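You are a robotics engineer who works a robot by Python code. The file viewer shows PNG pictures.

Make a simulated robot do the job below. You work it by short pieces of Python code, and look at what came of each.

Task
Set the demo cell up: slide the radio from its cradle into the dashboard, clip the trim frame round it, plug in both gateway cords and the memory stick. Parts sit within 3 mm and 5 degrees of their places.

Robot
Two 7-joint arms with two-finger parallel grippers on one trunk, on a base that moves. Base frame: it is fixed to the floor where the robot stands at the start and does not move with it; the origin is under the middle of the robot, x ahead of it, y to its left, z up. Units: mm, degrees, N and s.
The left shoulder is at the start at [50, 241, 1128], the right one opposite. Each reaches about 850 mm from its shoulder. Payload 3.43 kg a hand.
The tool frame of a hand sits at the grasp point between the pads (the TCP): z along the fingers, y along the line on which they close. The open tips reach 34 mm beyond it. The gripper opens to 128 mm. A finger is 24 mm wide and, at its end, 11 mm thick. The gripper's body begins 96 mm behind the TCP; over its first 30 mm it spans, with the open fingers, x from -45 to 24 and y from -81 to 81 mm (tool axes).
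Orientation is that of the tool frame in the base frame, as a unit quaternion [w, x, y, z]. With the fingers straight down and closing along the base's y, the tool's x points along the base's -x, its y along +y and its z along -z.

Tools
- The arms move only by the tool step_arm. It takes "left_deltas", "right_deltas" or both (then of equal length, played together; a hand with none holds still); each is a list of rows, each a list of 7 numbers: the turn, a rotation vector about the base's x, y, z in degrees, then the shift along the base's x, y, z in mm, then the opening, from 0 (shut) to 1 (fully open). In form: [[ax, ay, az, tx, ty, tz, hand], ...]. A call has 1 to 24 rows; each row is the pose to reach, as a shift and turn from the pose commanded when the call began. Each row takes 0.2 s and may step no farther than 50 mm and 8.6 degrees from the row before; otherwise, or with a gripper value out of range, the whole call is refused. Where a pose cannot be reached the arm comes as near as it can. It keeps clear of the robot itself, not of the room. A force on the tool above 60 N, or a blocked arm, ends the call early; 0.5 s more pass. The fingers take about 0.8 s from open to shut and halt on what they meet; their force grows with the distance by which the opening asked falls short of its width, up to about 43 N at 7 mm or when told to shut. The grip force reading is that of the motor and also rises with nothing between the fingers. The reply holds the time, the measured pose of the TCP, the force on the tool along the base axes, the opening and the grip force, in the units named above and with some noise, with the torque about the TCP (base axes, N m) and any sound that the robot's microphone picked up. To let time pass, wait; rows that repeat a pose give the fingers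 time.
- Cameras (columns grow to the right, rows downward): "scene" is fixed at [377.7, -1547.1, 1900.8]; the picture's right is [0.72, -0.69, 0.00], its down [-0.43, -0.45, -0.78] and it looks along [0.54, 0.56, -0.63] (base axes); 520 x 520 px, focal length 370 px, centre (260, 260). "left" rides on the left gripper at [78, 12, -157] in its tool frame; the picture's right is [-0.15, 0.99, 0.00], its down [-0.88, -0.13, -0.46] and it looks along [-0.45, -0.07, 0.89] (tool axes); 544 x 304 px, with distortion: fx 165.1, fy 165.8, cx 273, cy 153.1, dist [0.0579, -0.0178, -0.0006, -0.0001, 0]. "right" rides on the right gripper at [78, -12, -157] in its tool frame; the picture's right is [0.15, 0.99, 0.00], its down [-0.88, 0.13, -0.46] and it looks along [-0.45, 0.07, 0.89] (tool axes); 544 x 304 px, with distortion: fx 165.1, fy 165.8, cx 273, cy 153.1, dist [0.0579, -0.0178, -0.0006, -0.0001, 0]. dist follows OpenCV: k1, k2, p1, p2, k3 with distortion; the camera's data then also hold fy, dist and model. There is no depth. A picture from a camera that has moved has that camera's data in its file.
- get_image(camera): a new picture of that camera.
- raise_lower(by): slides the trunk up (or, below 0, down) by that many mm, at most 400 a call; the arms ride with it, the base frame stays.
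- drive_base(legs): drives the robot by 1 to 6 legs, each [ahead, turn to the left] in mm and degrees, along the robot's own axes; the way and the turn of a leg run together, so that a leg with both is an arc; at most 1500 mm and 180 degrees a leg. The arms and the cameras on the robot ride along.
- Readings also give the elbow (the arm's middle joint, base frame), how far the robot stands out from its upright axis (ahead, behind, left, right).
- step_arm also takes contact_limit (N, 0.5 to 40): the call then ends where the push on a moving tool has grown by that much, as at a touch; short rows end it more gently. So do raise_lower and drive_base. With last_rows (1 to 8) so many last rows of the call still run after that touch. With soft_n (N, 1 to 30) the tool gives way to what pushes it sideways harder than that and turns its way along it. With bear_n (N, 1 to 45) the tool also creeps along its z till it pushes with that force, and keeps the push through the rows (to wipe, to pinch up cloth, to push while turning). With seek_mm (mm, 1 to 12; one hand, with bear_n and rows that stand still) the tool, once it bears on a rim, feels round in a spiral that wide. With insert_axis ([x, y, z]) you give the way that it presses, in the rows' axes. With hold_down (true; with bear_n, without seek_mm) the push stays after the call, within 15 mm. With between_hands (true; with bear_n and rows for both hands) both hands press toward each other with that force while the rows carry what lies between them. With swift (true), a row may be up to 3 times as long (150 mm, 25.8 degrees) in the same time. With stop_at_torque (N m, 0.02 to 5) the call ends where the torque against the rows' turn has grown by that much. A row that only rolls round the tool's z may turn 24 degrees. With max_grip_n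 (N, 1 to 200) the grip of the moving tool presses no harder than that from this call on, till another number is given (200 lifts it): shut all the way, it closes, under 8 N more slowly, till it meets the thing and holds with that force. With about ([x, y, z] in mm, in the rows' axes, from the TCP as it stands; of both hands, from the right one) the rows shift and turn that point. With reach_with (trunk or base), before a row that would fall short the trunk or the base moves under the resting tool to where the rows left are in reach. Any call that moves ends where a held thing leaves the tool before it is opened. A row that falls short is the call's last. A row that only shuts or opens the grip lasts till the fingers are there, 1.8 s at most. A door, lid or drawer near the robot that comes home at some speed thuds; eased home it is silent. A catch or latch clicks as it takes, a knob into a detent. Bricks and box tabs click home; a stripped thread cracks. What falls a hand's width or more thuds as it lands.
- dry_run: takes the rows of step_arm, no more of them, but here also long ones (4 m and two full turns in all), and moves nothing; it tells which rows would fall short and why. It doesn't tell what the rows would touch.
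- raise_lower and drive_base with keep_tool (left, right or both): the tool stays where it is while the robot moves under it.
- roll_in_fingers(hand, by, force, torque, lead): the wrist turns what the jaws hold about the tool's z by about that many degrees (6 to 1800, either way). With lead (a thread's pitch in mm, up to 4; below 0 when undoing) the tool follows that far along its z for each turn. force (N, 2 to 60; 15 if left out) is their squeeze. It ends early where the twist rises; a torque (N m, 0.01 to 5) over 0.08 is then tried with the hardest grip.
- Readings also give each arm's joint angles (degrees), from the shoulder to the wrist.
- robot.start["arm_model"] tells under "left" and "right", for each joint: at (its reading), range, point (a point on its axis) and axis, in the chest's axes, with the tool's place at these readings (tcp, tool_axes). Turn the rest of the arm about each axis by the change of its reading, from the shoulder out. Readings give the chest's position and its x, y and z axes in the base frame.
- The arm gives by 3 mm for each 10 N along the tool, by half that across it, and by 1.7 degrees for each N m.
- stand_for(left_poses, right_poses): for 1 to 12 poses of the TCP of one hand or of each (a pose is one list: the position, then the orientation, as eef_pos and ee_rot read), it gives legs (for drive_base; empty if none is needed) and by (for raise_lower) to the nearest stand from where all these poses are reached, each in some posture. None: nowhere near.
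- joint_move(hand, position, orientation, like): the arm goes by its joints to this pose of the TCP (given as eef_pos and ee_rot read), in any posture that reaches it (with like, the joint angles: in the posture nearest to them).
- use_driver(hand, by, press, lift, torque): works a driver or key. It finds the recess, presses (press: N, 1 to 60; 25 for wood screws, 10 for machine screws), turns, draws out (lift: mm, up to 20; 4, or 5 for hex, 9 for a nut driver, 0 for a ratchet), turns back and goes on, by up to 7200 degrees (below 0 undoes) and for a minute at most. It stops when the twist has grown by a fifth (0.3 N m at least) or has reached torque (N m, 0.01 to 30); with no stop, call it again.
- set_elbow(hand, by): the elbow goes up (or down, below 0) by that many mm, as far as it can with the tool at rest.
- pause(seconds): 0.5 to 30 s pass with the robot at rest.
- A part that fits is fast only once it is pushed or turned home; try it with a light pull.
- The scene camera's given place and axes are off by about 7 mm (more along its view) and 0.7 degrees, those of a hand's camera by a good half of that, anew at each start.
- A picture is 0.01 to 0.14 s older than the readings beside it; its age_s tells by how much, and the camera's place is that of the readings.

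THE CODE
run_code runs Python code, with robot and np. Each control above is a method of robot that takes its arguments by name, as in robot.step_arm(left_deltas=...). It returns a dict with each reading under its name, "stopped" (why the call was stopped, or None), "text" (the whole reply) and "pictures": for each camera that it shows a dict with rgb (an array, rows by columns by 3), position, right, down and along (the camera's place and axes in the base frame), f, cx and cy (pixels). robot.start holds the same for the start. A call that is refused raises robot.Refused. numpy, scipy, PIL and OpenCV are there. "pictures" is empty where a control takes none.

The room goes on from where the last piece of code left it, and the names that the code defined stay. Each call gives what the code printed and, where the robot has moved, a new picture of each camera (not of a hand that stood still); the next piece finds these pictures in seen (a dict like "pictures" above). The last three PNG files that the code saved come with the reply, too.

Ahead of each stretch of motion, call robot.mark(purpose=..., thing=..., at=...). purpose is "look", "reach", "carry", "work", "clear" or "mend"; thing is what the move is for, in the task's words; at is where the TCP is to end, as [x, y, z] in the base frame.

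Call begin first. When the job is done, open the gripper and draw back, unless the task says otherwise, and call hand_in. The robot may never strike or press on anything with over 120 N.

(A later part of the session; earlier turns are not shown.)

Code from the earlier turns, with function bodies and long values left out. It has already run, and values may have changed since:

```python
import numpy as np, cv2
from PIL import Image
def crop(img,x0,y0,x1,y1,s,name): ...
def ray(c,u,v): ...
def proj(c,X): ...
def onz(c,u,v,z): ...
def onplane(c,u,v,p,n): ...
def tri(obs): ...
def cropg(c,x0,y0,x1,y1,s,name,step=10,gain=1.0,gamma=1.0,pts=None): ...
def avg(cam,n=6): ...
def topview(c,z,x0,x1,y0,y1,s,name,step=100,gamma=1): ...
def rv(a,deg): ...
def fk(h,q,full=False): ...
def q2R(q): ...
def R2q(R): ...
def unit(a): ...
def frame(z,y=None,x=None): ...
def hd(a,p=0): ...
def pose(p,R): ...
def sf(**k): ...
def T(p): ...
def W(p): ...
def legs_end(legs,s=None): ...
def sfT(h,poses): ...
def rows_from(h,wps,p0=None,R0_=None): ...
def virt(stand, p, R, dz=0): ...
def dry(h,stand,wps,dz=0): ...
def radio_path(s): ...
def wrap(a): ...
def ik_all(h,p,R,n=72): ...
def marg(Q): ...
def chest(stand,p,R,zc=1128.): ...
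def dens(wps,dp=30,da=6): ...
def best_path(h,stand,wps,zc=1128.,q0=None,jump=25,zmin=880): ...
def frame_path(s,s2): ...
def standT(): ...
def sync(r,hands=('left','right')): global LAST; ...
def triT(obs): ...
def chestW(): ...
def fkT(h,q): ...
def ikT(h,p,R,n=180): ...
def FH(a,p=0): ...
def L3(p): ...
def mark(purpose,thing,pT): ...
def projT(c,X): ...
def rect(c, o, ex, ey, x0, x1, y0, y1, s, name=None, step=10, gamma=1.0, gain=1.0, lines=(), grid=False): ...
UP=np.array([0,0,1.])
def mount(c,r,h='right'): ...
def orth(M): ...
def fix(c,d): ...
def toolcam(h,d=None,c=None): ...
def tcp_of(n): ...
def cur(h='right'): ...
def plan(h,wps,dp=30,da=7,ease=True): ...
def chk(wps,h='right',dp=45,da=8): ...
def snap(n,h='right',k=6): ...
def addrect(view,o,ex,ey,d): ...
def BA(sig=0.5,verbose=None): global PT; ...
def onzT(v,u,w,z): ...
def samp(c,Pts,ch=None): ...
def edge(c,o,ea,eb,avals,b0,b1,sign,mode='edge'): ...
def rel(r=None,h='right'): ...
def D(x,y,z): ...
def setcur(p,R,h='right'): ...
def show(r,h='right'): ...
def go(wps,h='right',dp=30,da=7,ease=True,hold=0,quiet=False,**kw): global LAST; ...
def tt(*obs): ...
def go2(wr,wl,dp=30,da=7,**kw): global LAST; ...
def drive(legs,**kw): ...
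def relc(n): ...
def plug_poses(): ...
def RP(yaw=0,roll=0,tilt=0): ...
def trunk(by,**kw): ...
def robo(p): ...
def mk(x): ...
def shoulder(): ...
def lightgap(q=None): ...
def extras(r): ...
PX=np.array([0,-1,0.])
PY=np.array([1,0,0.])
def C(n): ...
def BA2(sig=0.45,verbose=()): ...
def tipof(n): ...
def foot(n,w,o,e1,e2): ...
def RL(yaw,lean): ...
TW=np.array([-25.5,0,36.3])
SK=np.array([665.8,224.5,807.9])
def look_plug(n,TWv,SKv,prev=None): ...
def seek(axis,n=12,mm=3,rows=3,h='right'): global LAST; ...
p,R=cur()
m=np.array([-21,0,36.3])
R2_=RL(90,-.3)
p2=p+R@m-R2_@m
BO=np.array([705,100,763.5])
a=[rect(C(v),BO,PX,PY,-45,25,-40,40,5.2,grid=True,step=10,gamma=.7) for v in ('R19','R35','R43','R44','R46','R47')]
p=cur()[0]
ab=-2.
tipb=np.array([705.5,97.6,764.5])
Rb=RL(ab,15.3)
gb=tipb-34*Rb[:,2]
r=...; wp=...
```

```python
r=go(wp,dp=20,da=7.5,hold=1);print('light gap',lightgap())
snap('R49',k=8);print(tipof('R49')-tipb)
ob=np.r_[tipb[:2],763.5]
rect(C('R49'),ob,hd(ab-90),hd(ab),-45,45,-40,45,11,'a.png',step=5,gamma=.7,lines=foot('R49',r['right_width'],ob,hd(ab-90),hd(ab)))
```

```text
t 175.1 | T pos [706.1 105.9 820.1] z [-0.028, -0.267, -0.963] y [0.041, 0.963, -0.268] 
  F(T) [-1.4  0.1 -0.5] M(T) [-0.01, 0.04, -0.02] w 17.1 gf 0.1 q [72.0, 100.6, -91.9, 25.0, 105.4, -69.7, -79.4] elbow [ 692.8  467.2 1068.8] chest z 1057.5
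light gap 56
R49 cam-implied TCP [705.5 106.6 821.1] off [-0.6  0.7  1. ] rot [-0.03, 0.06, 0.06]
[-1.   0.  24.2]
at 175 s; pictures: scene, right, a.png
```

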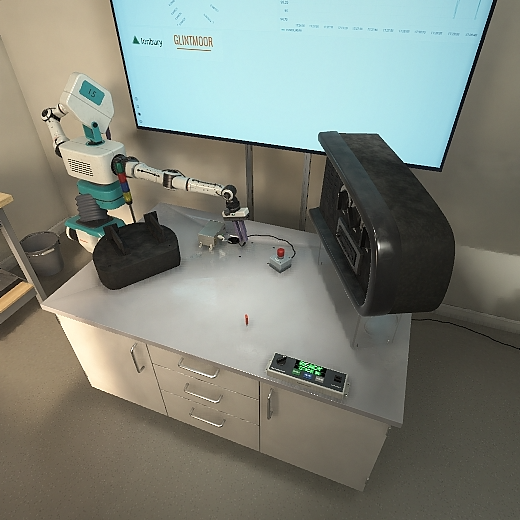

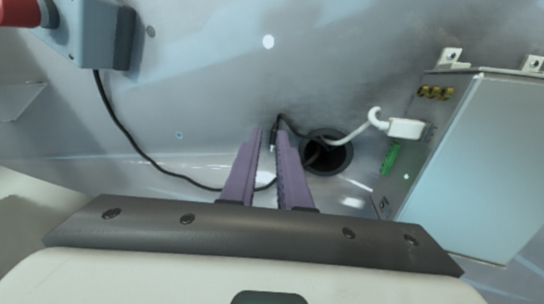

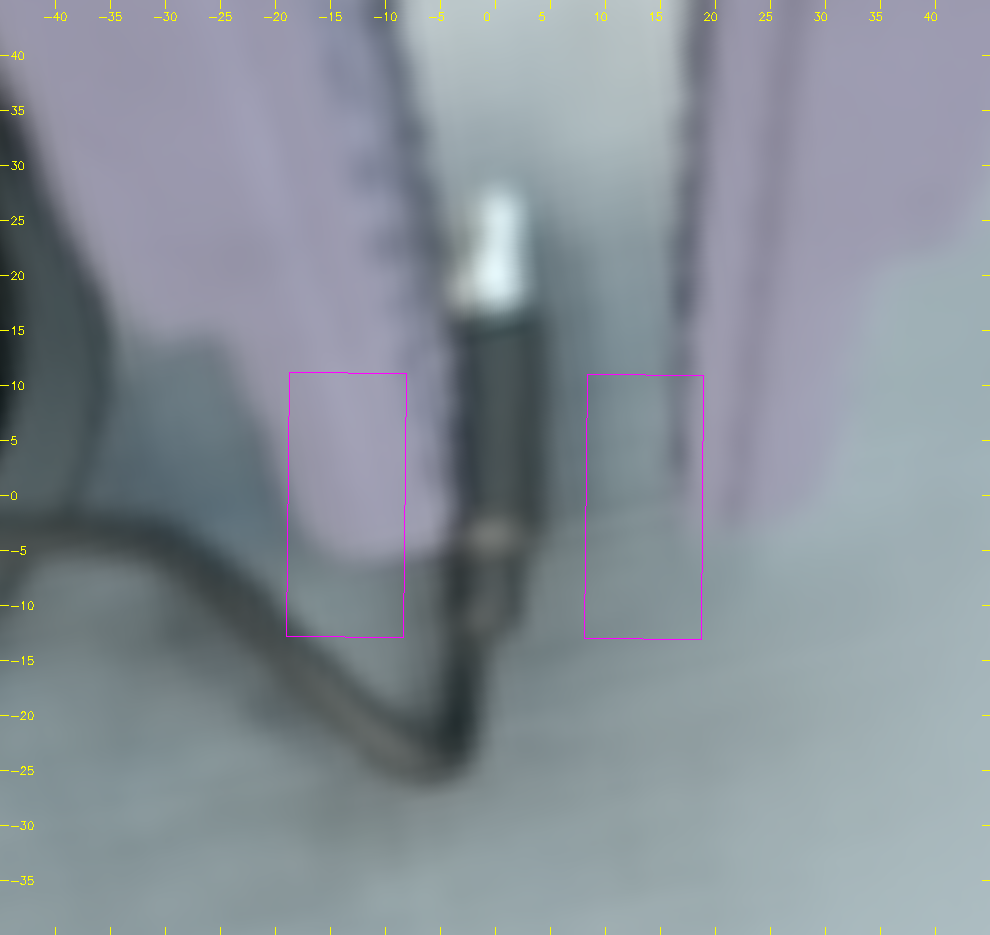

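```python
gb2=gb+2.7*hd(ab)+.6*hd(ab-90)
r=go([(gb2+[0,0,11],None,13.8)],dp=4,ease=False,hold=1,quiet=True);print(r['right_width'])
r=go([(gb2-[0,0,8],None)],dp=2,ease=False,contact_limit=5);print('light gap',lightgap())
snap('R50',k=8);print(tipof('R50')-tipb,cur()[0])
rect(C('R50'),ob,hd(ab-90),hd(ab),-45,45,-40,45,11,'a.png',step=5,gamma=.7,lines=foot('R50',r['right_width'],ob,hd(ab-90),hd(ab)))
```

```text
13.8
  STOP stopped in row 10 (right hand): the force on the tool changed by as much as was asked; the commanded pose now lies on the row's line, as far along as the tool got
t 178.3 | T pos [708.3 105.4 798.6] z [-0.031, -0.27, -0.962] y [0.038, 0.962, -0.271] 
  F(T) [-0.  -1.   2.8] M(T) [-0.01, -0.04, -0.02] w 14.0 gf 0.1 q [76.2, 98.7, -103.2, 23.1, 112.1, -66.5, -80.4] elbow [ 699.   466.6 1058. ] chest z 1057.5
light gap 60
R50 cam-implied TCP [708.7 104.6 796.8] off [ 0.4 -0.8 -1.8] rot [0.2, -0.11, -0.1]
[ 2.2 -1.9 -0.1] [708.2 105.9 798.6]
at 178 s; pictures: scene, right, a.png
```

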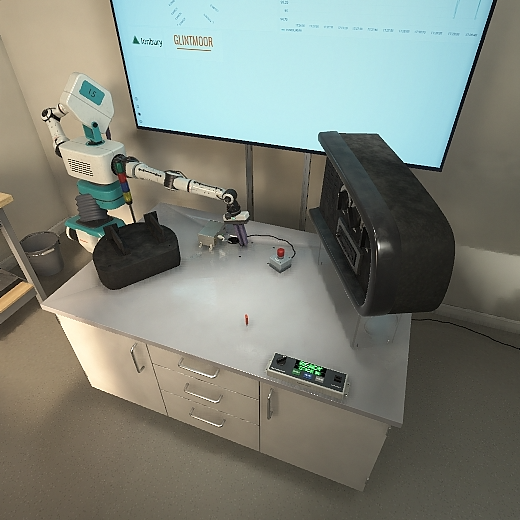

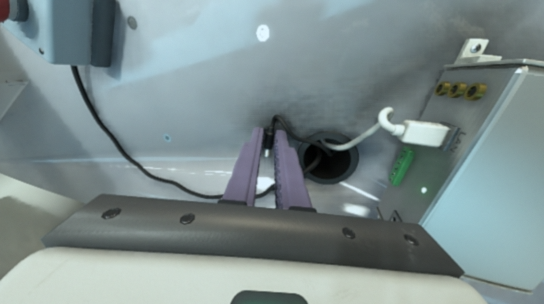

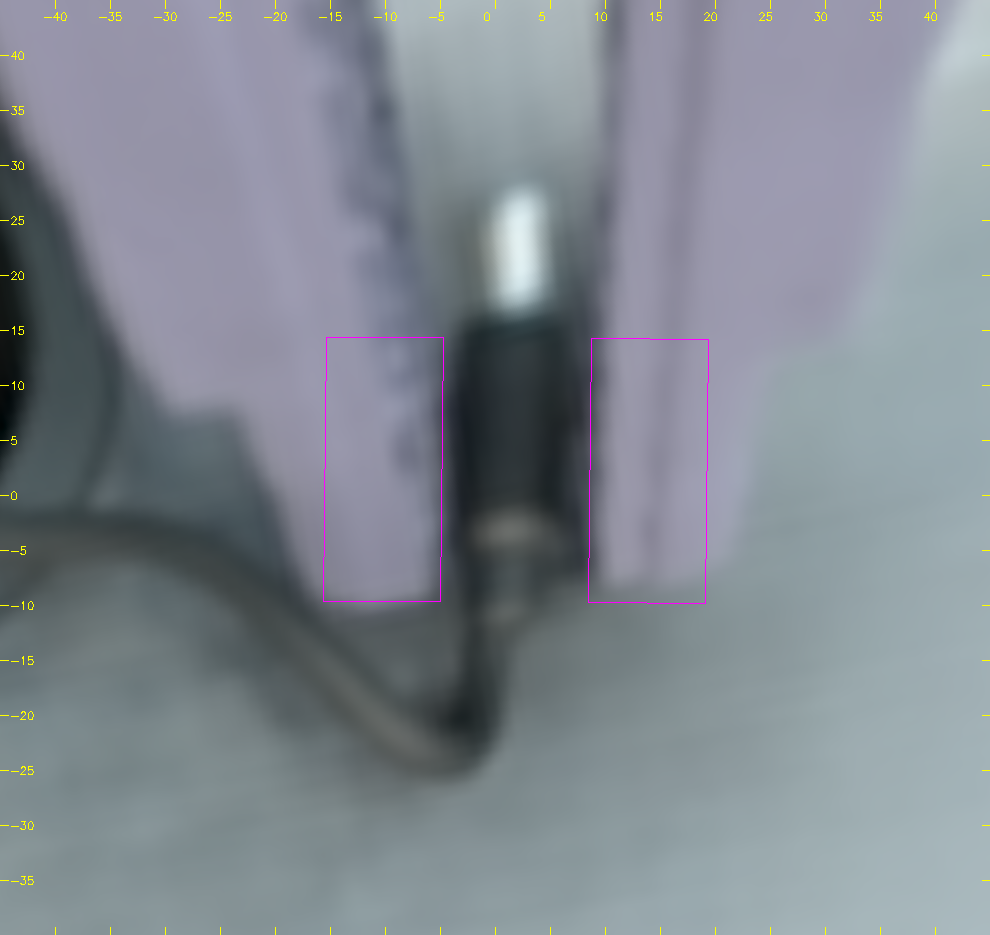

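```python
p=cur()[0]-[.5,0,.9]
r=go([(p,None,0)],hold=2,max_grip_n=24)
snap('R51',k=6)
if r['right_width']>7:
    mark('carry','gateway power cord',[742,212,843])
    r=go([(p+[0,10,22],None,0)],dp=8,hold=1);print('light gap',lightgap())
    snap('R52',k=8)
    a=[]
    for v in ('R51','R52'):
        p,R=tcp_of(v);a.append(rect(C(v),p+33*R[:,2],-R[:,1],-R[:,0],-25,25,-35,40,11,step=5,gamma=.7))
    Image.fromarray(np.hstack(a)).save('a.png')
    a=[rect(C(v),SK,[1,0,0],UP,20,105,-25,28,6,step=5,gamma=.8,gain=1.5) for v in ('R19','R43','R49','R50','R51','R52')]
    Image.fromarray(np.hstack([np.vstack(a[:3]),np.vstack(a[3:])])).save('b.png')
```

```text
t 179.0 | T pos [708.2 105.9 796.9] z [-0.025, -0.265, -0.964] y [0.039, 0.963, -0.266] 
  F(T) [1.5 0.6 4.5] M(T) [-0.03, -0.02, -0.02] w 10.0 gf 21.4 q [76.5, 98.7, -103.8, 23.0, 112.7, -66.6, -80.5] elbow [ 699.7  466.4 1057.3] chest z 1056.8
R51 cam-implied TCP [707.1 106.1 796.6] off [-1.   0.2 -0.3] rot [0.07, 0.02, -0.12]
t 180.7 | T pos [707.  115.3 818.1] z [-0.027, -0.263, -0.964] y [0.039, 0.964, -0.264] 
  F(T) [ 0.4 -0.6 -0.6] M(T) [0.02, -0.03, -0.04] w 9.9 gf 21.2 q [71.0, 104.9, -92.0, 33.9, 104.7, -68.2, -74.6] elbow [ 671.   474.2 1074.7] chest z 1056.5
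light gap 47
R52 cam-implied TCP [706.8 115.9 817.4] off [-0.2  0.6 -0.7] rot [-0.05, 0.14, -0.01]
at 181 s; pictures: scene, right, a.png, b.png
```

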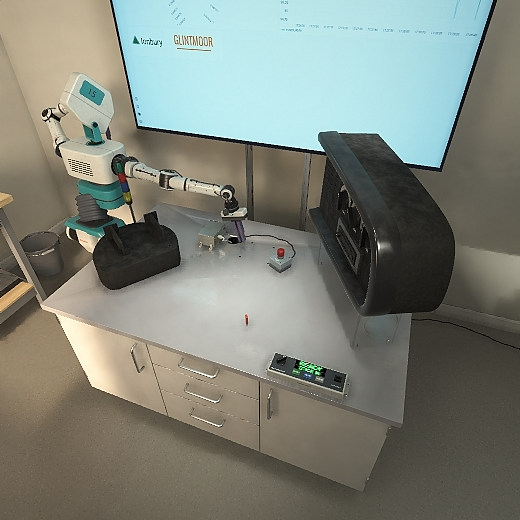

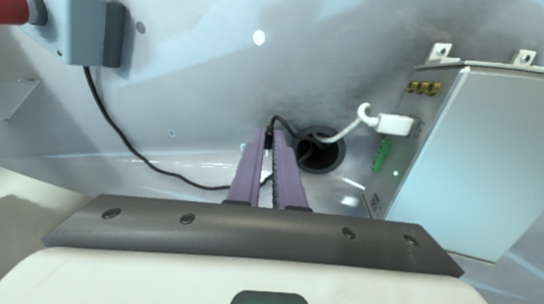

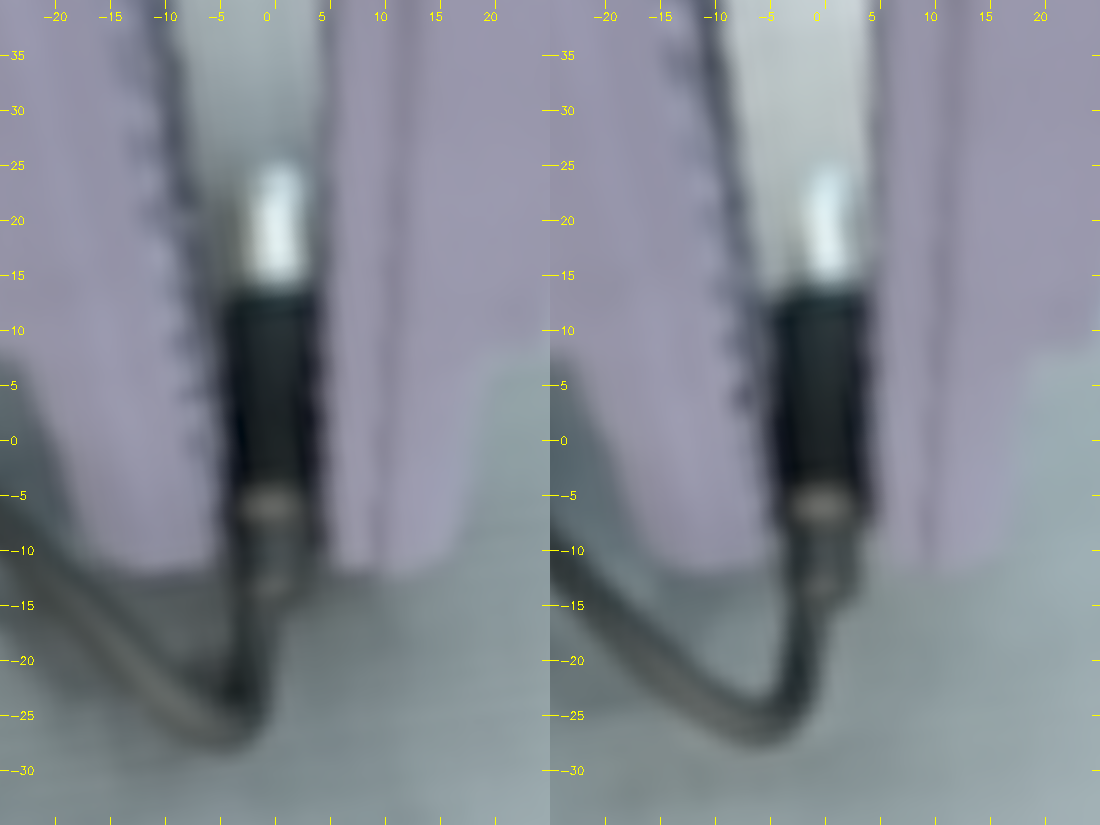

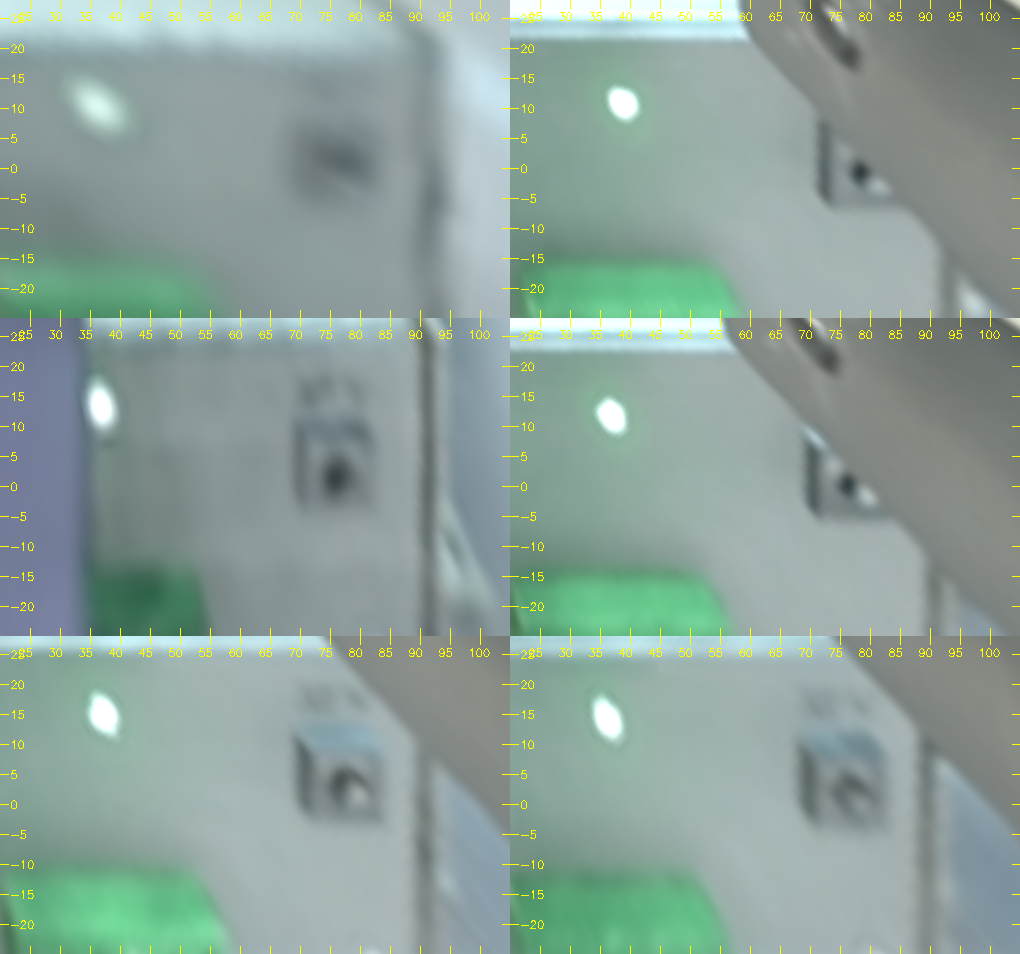

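```python
SD=np.array([742.5,225,808.2]);TB=np.array([-23.8,0,33.6])
wp=[([718,140,830],RL(28,10)),([733,168,839],RL(62,4)),(SD-[0,12,0]-RL(90,0)@TB,RL(90,0))]
chk(wp+[(SD+[0,11,0]-RL(90,0)@TB,None)])
r=go(wp,dp=15,da=7,hold=1);print('light gap',lightgap())
look_plug('R53',TB,SD,'R52')
```

```text
every row is in reach
t 184.3 | T pos [740.2 189.2 840. ] z [0.002, -0.029, -1.0] y [-1.0, 0.003, -0.002] 
  F(T) [ 0.3 -0.5  0. ] M(T) [-0.01, 0.03, -0.01] w 9.9 gf 21.4 q [70.9, 109.6, -82.1, 47.0, 101.0, -85.3, -158.3] elbow [ 648.5  484.1 1087.3] chest z 1056.5
light gap 37
R53 cam-implied TCP [741.  189.3 840. ] off [0.8 0.1 0. ] rot [-0.07, -0.04, 0.01]
tip-socket [ -1.4 -12.9  -2.5] cmd [742.5 189.2 841.8]
at 184 s; pictures: scene, right, a.png, b.png
```

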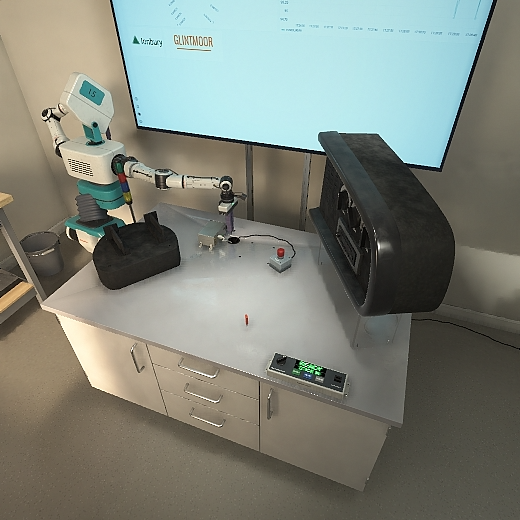

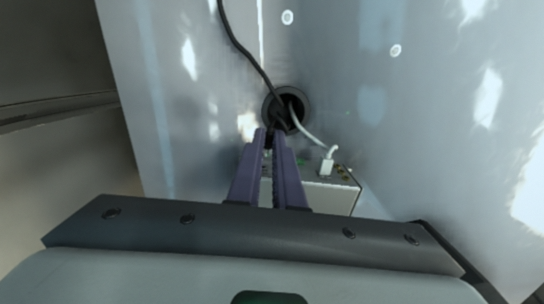

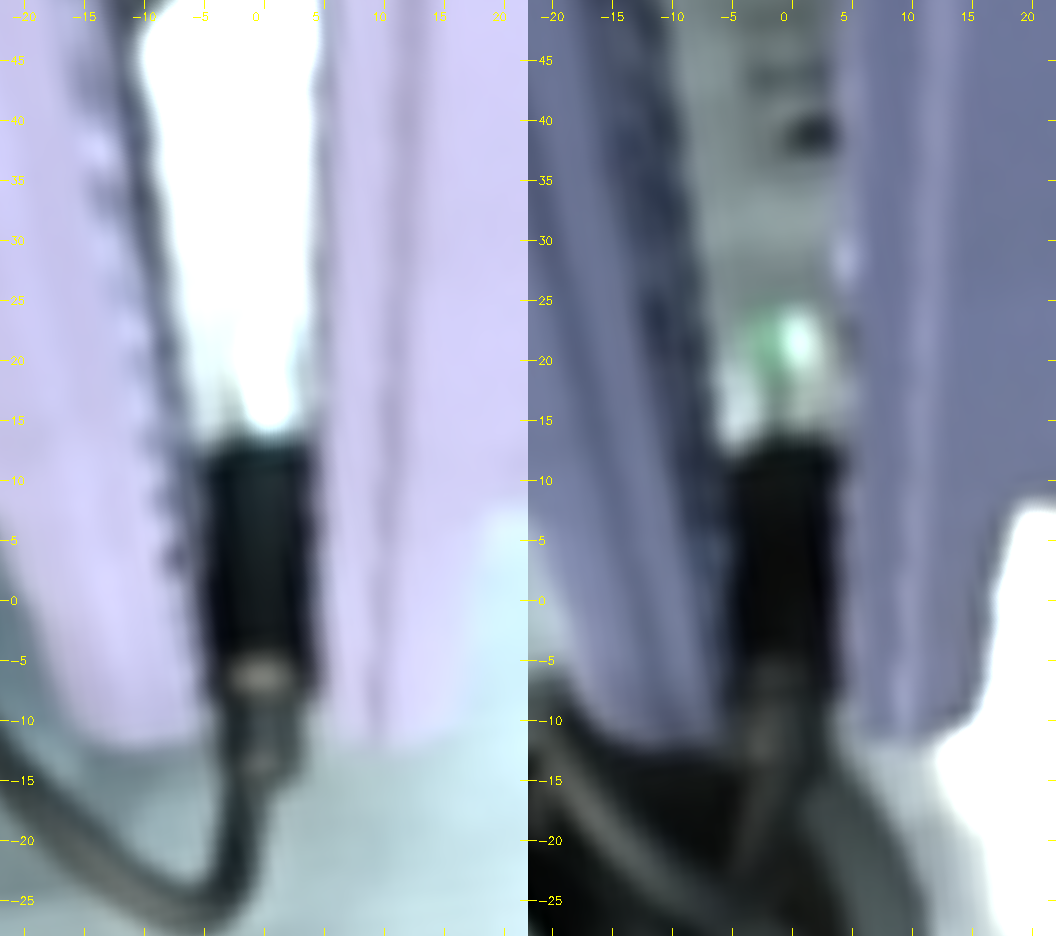

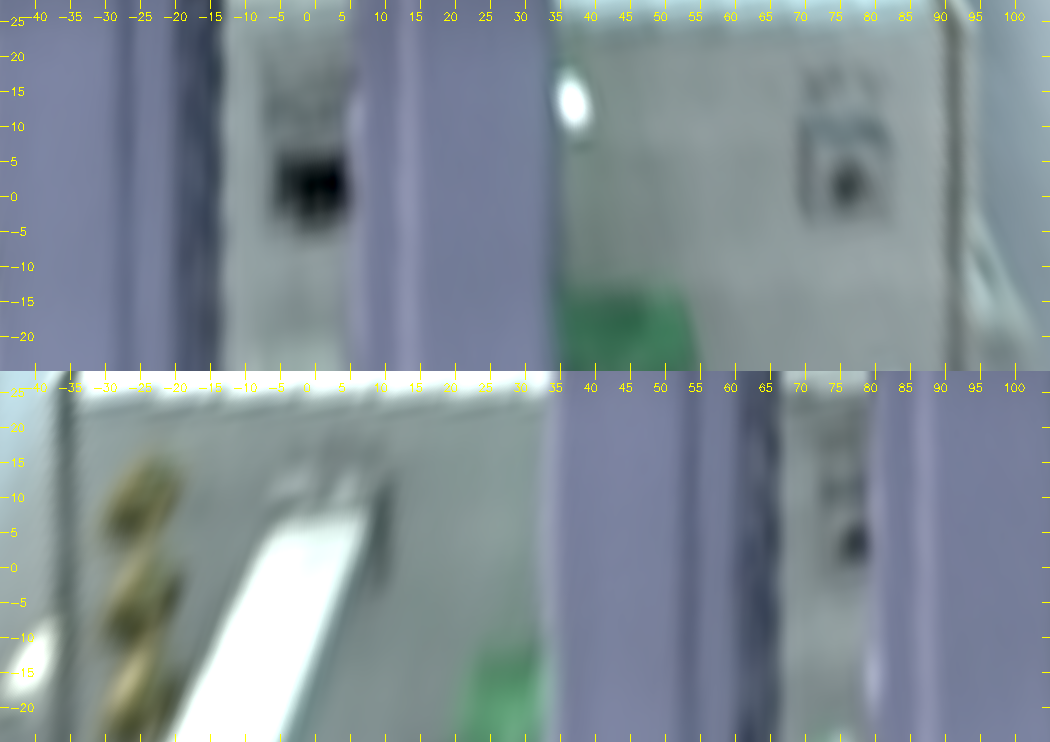

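```python
sync(r,('right',));p,R=cur();R2_=RL(90,-.3)
p2=p+R@TB+[2.6,0,2.7]-R2_@TB;print(p2)
mark('work','gateway power cord',p2+[0,23,0])
r=go([(p2+[0,6,0],R2_),(p2+[0,22,0],None)],dp=1.8,ease=False,contact_limit=4.5);print('light gap',lightgap())
look_plug('R54',TB,SD,'R53')
```

```text
[743.  188.1 841.9]
  STOP stopped in row 11 (right hand): the force on the tool changed by as much as was asked; the commanded pose now lies on the row's line, as far along as the tool got
t 187.0 | T pos [744.7 202.4 840.9] z [-0.003, 0.005, -1.0] y [-1.0, -0.002, 0.003] 
  F(T) [-0.4  0.2 -2. ] M(T) [-0.04, 0.04, -0.03] w 9.9 gf 21.5 q [70.7, 110.9, -81.8, 50.2, 101.6, -87.1, -156.8] elbow [ 646.4  483.1 1091.4] chest z 1056.5
light gap 34
R54 cam-implied TCP [744.  203.2 841.1] off [-0.7  0.8  0.2] rot [0.0, -0.11, -0.03]
tip-socket [ 1.4  2.2 -0.6] cmd [743.  202.4 841.9]
at 187 s; pictures: scene, right, a.png, b.png
```

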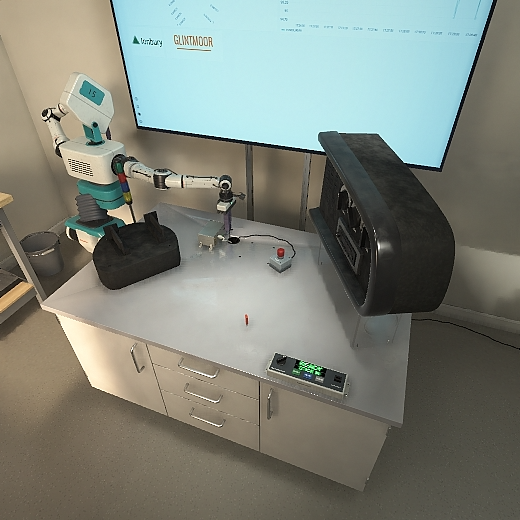

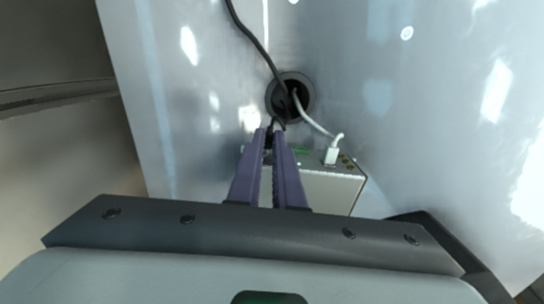

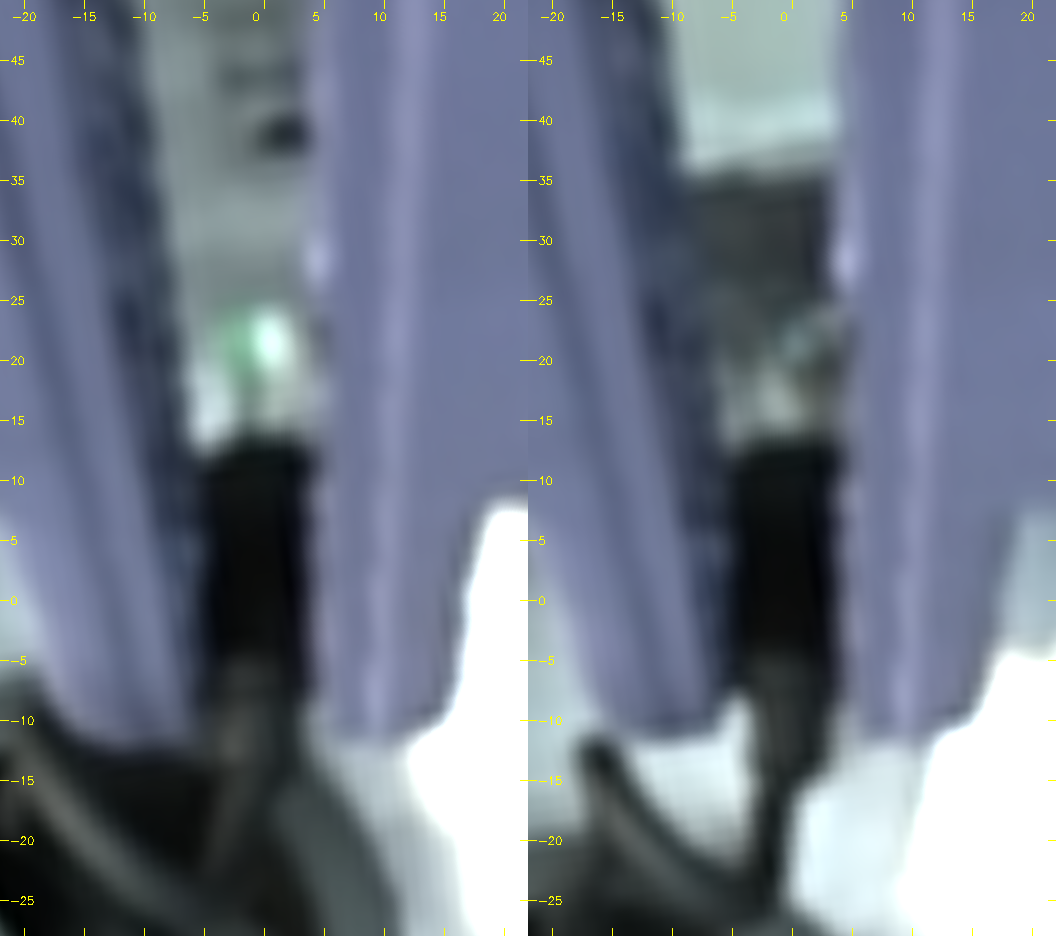

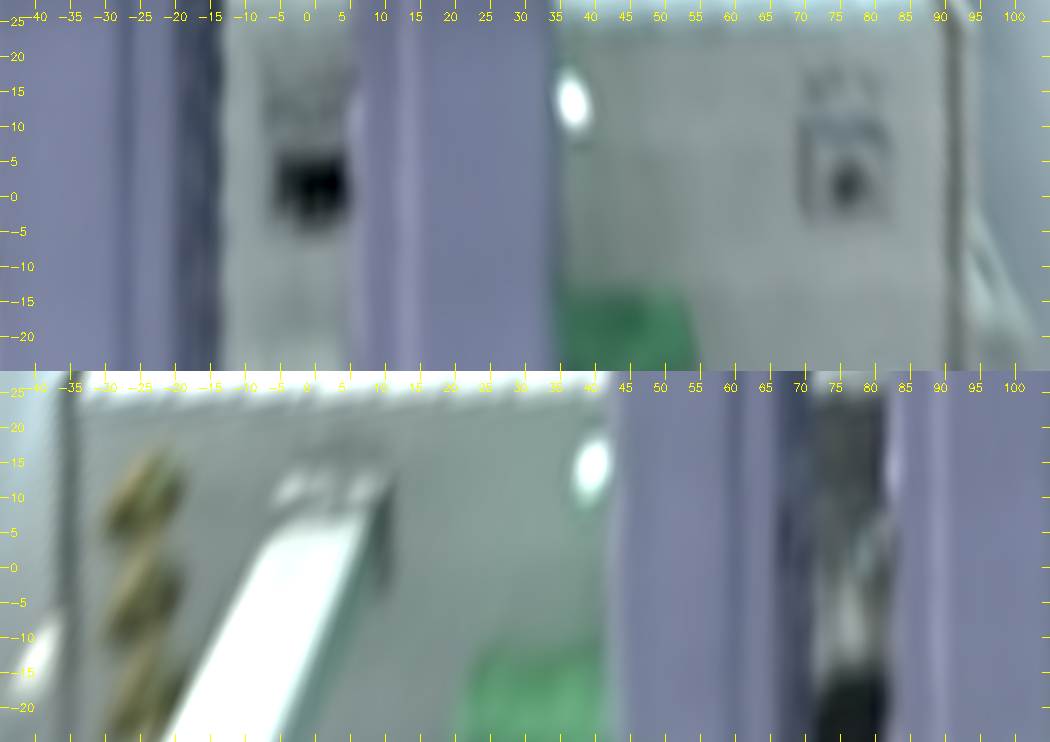

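```python
p=cur()[0]
r=go([(p+[-.6,-.4,1.2],None),(p+[-.6,8,1.2],None)],dp=1,ease=False,contact_limit=6)
look_plug('R55',TB,SD,'R54')
```

```text
STOP stopped in row 7 (right hand): the force on the tool changed by as much as was asked; the commanded pose now lies on the row's line, as far along as the tool got
t 188.9 | T pos [743.8 203.2 842.8] z [0.0, -0.004, -1.0] y [-1.0, 0.0, -0.0] 
  F(T) [-0.8 -1.   0.3] M(T) [-0.04, -0.04, -0.03] w 9.9 gf 21.8 q [70.7, 111.5, -81.6, 51.1, 101.3, -86.8, -156.2] elbow [ 640.   489.4 1089.7] chest z 1056.5
R55 cam-implied TCP [744.1 203.7 844.5] off [0.3 0.6 1.7] rot [0.02, -0.01, -0.04]
tip-socket [1.7 2.4 2.6] cmd [742.9 202.4 842.1]
at 189 s; pictures: scene, a.png, b.png
```

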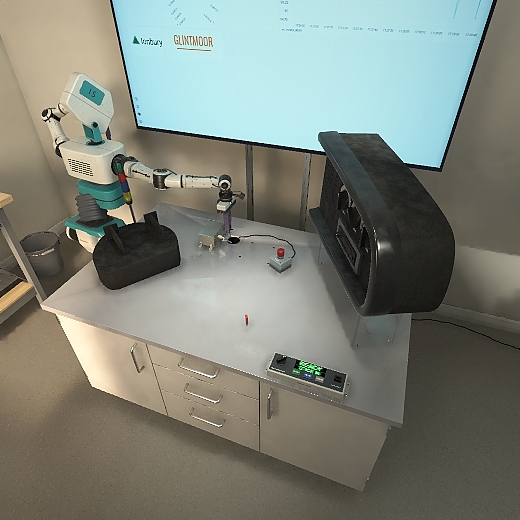

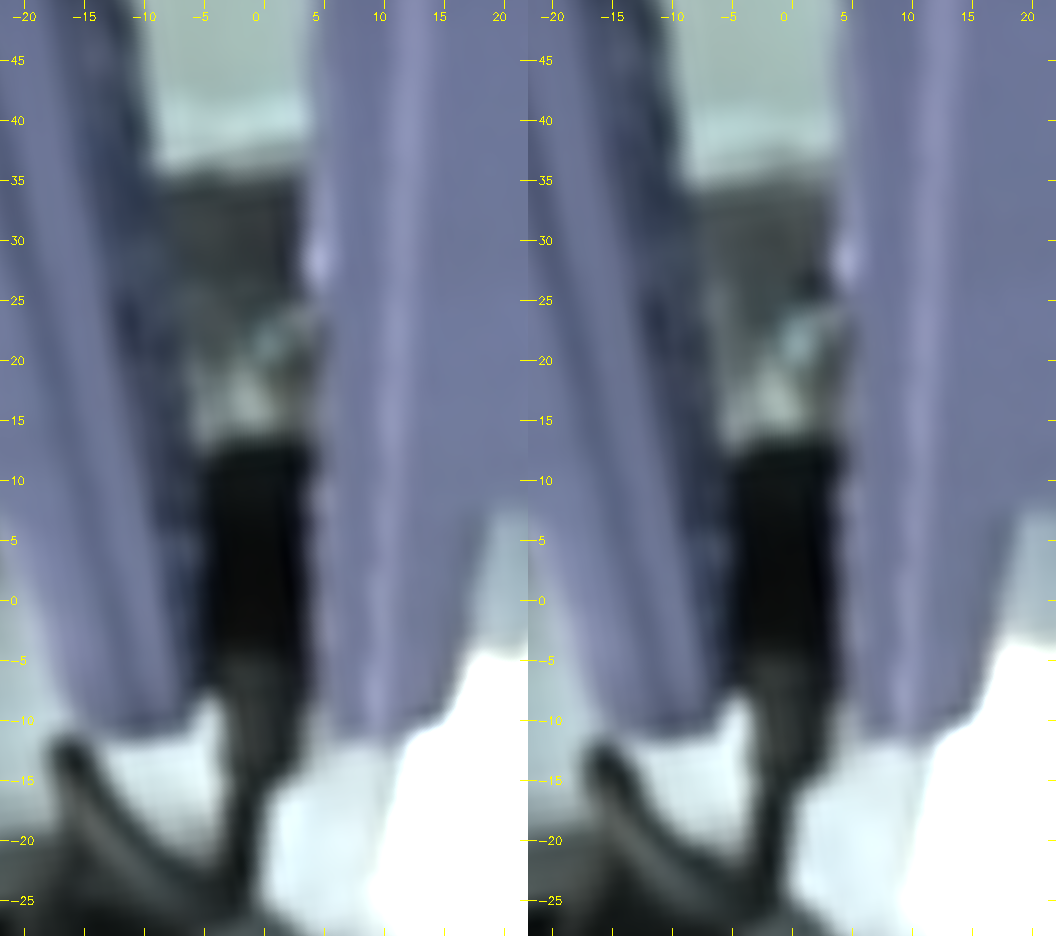

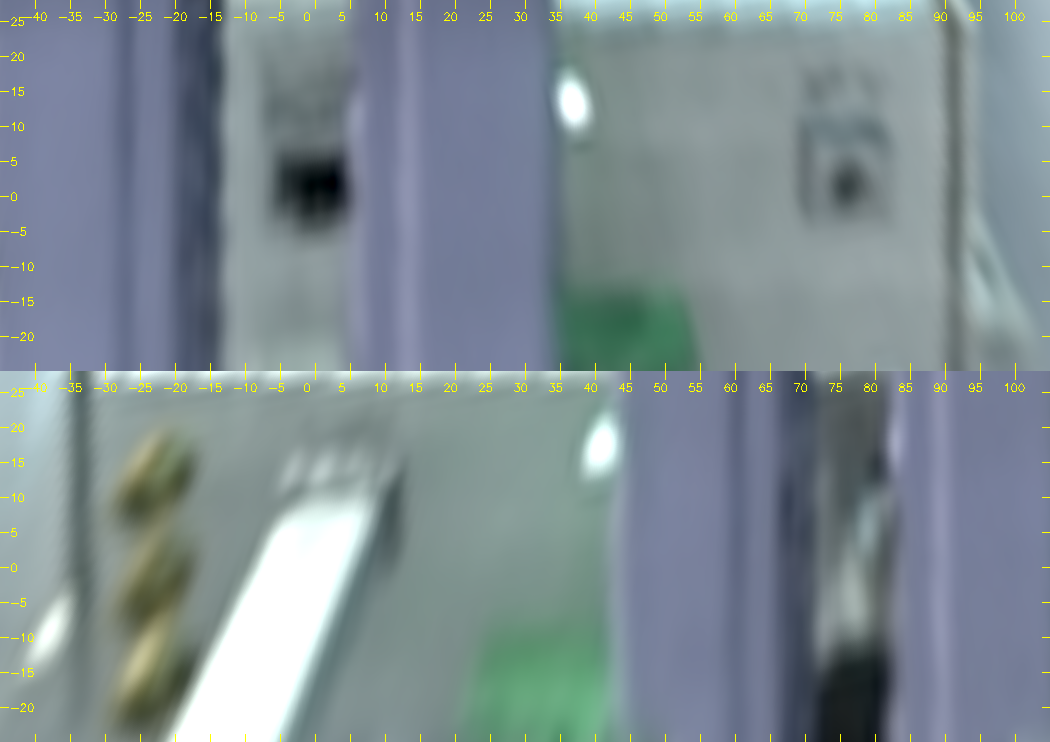

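```python
import inspect
print(cur())
look_plug('R56',TB,SD,'R55')
```

```text
(array([742.9, 202.4, 842.1]), array([[-0., -1.,  0.],
       [-1.,  0.,  0.],
       [-0.,  0., -1.]]))
R56 cam-implied TCP [744.1 203.7 844.5] off [0.3 0.6 1.7] rot [0.02, -0.01, -0.04]
tip-socket [1.7 2.4 2.6] cmd [742.9 202.4 842.1]
at 189 s; pictures: a.png, b.png
```

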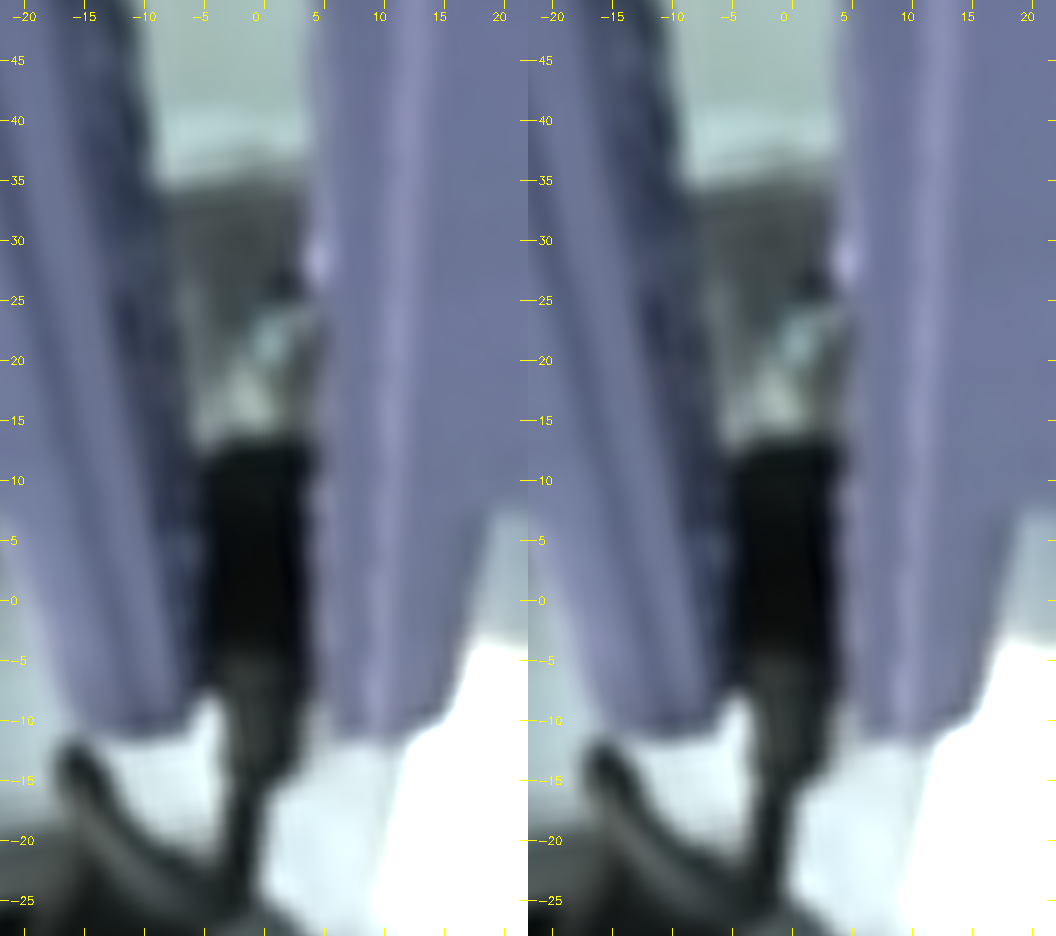

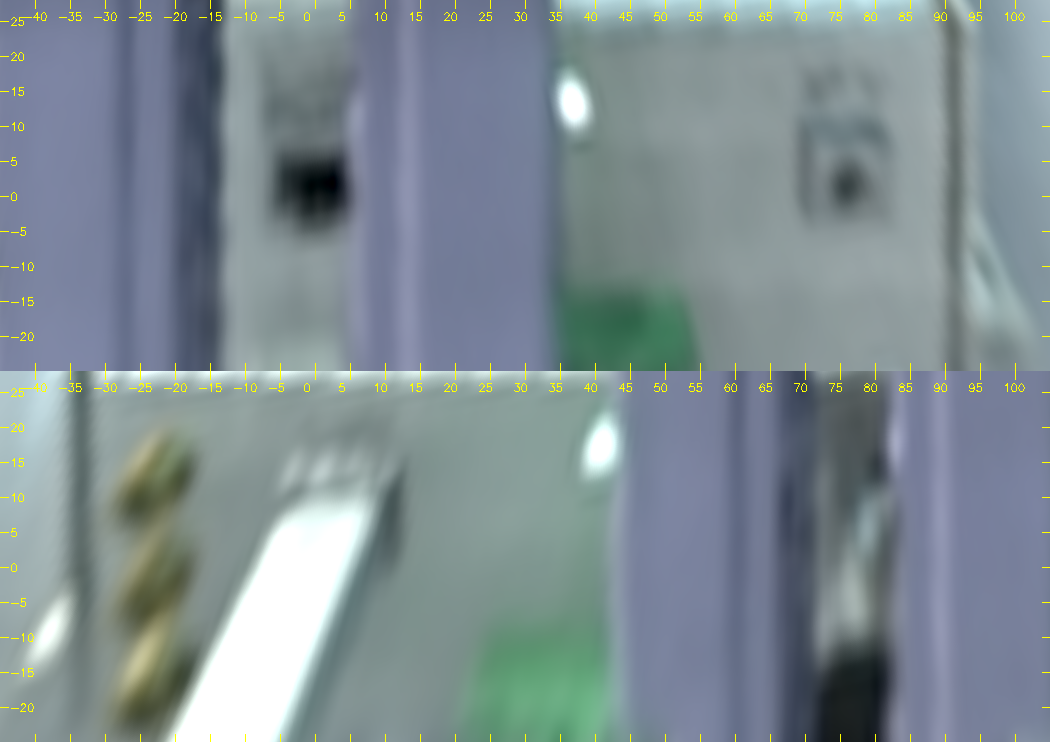

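```python
mark('work','gateway power cord',[743.5,212.5,842])
r=seek([0,1,0],10,2.5)
print(r['text'][:1500])
look_plug('R57',TB,SD,'R56')
```

```text
** the right tool went since the first touch [-2.0, 6.2, -0.2]
stop stopped in row 3 (right hand): it sank and bears again, or is held from two sides; the commanded pose is now the measured one
t 192.7 | T pos [744.6 209.7 843.2] z [-0.016, -0.034, -0.999] y [-1.0, -0.007, 0.017] 
  F(T) [-0.6 -6.1  0.4] M(T) [0.0, -0.02, -0.03] w 9.9 gf 21.4 q [70.6, 114.4, -82.2, 57.7, 100.2, -84.5, -152.9] elbow [ 627.2  491.7 1095.7] chest z 1056.5
time_s: 192.7
left_eef_pos: [1230.7, 800.2, 1062.1]
left_ee_rot: [0.001, -0.171, 0.985, 0.0]
left_contact_force: [0.5, -1.2, -0.4]
left_mean force: [0.06, -0.12, 0.03]
left_wrist_torque: [0.04, 0.0, 0.0]
left_width: 127.6
left_gripper_force: 0.0
left_joint angles: [129.2, 56.3, -85.7, 116.6, -51.9, 111.3, -111.3]
left_elbow: [1035.4, 998.5, 1178.9]
right_eef_pos: [1372.9, -251.1, 843.2]
right_ee_rot: [0.016, 0.848, -0.53, 0.01]
right_contact_force: [0.3, 0.0, -0.5]
right_mean force: [2.06, -5.77, 0.39]
right_wrist_torque: [0.01, -0.02, -0.03]
right_width: 9.9
right_gripper_force: 21.4
right_joint angles: [70.6, 114.4, -82.2, 57.7, 100.2, -84.5, -152.9]
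right_elbow: [1145.2, -47.6, 1095.7]
right joints allow a turn about the tool's z of: [330.0, -20.0]
the right tool went since the first touch: [-2.0, 6.2, -0.2]
trunk travel left (down, up): [-228.0, 173.0]
robot x, y, heading: [1017.6, 472.4, 19.5]
stands out: [355.0, 280.0, 550.0, 894.0]
chest position: [1017.4, 472.7, 1056.5]
chest axes: [[0.9424, 0.3346, 0.0], [-0.3346, 0.9424, 0.0001], [0.0, -0.0001, 1.0]]
stops so far: 1
stopped in row 3 (right hand): it sank and bears again, or is held from two sides; the commanded pose is now the measured one
R57 cam-implied TCP [744.2 209.9 844.1] off [-0.5  0.1  0.9] rot [0.09, -0.0, 0.11]
tip-socket [0.9 7.6 1.5] cmd [744.6 209.7 843.2]
at 193 s; pictures: scene, right, a.png, b.png
```

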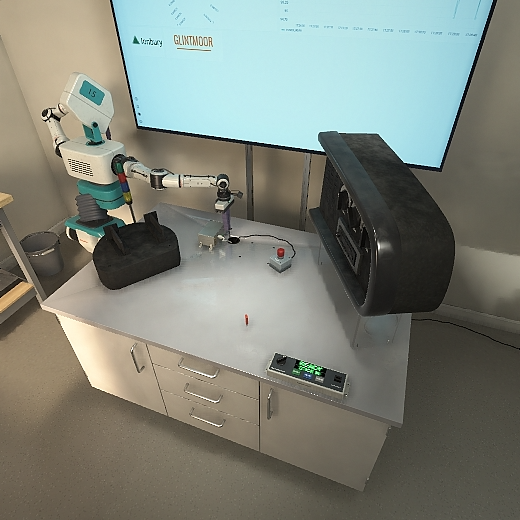

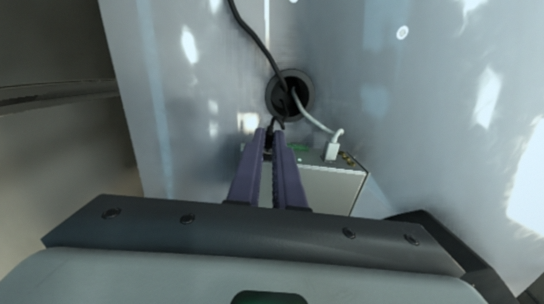

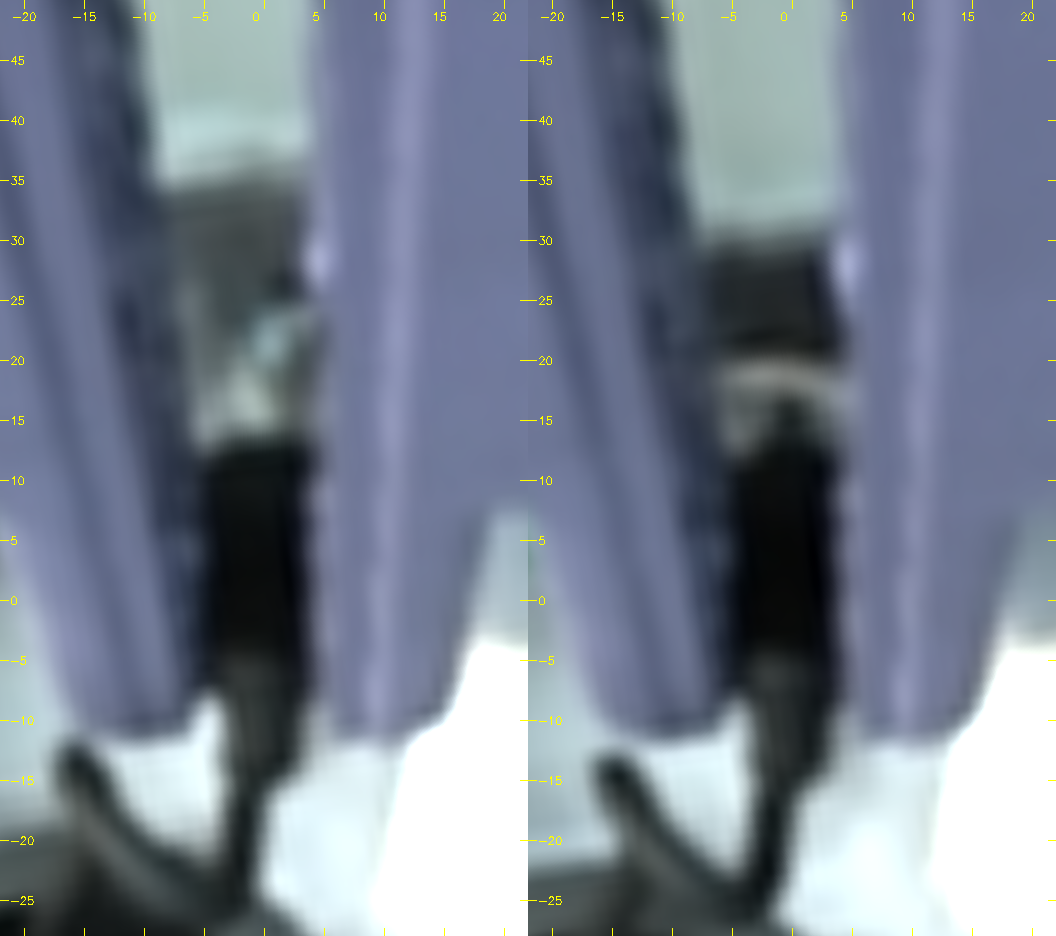

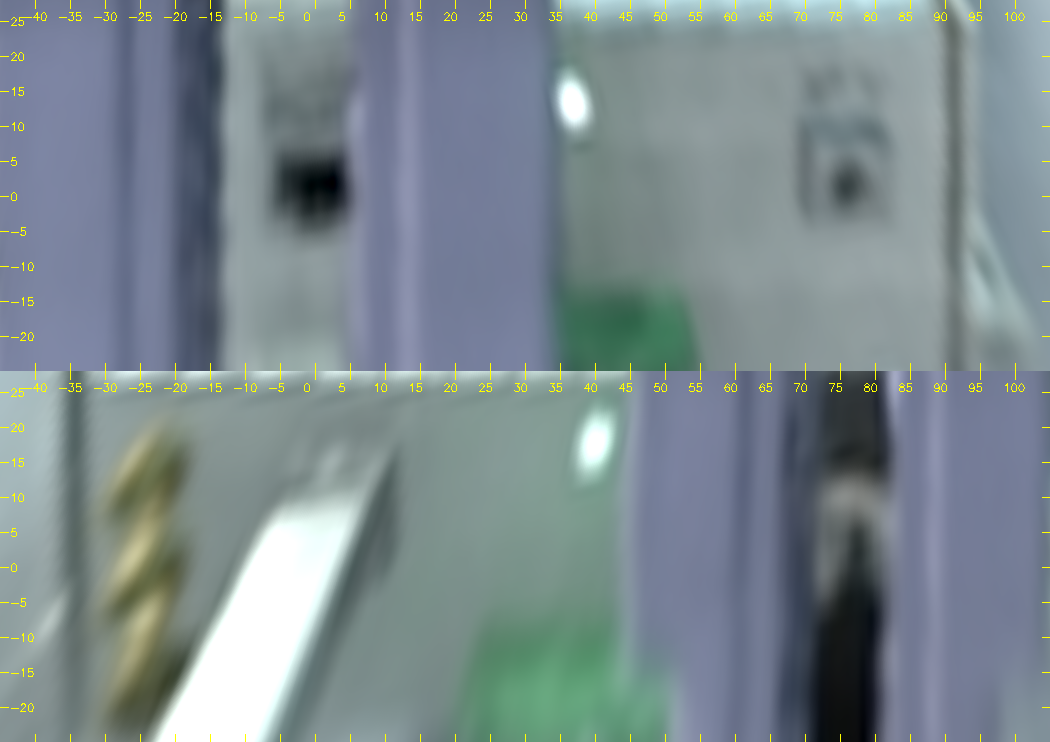

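```python
p,R=cur()
pc,Rc=tcp_of('R57')
pm=(p+pc)/2
mt=np.array([-18.5,0,33.6]);mouth=pm+R@mt
Rn=RL(90,-.3);pn=mouth-Rn@mt
print(mouth,pn,Rn[:,2])
pn=pn+(p-pm)
r=go([(pn+[0,.6,0],Rn,None),(pn+[0,7.5,0],Rn,None)],dp=1.2,da=1.2,ease=False,contact_limit=16,hold=2)
look_plug('R58',TB,SD,'R57')
```

```text
[743.7 227.2 809.4] [743.7 208.5 842.9] [ 0.  0. -1.]
  ** heard snap
t 194.9 | T pos [744.1 212.1 842.3] z [0.004, -0.01, -1.0] y [-1.0, -0.001, -0.004] 
  F(T) [-0.2 -9.1 -0.4] M(T) [-0.34, -0.04, -0.01] w 9.9 gf 21.1 q [71.3, 114.2, -82.5, 56.3, 101.7, -85.6, -153.9] elbow [ 628.   489.3 1093.2] chest z 1056.5
R58 cam-implied TCP [743.3 212.3 842.7] off [-0.8  0.2  0.4] rot [0.07, -0.03, -0.02]
tip-socket [ 0.9 10.8  0.7] cmd [743.9 215.9 842.5]
at 195 s; pictures: scene, a.png, b.png
```

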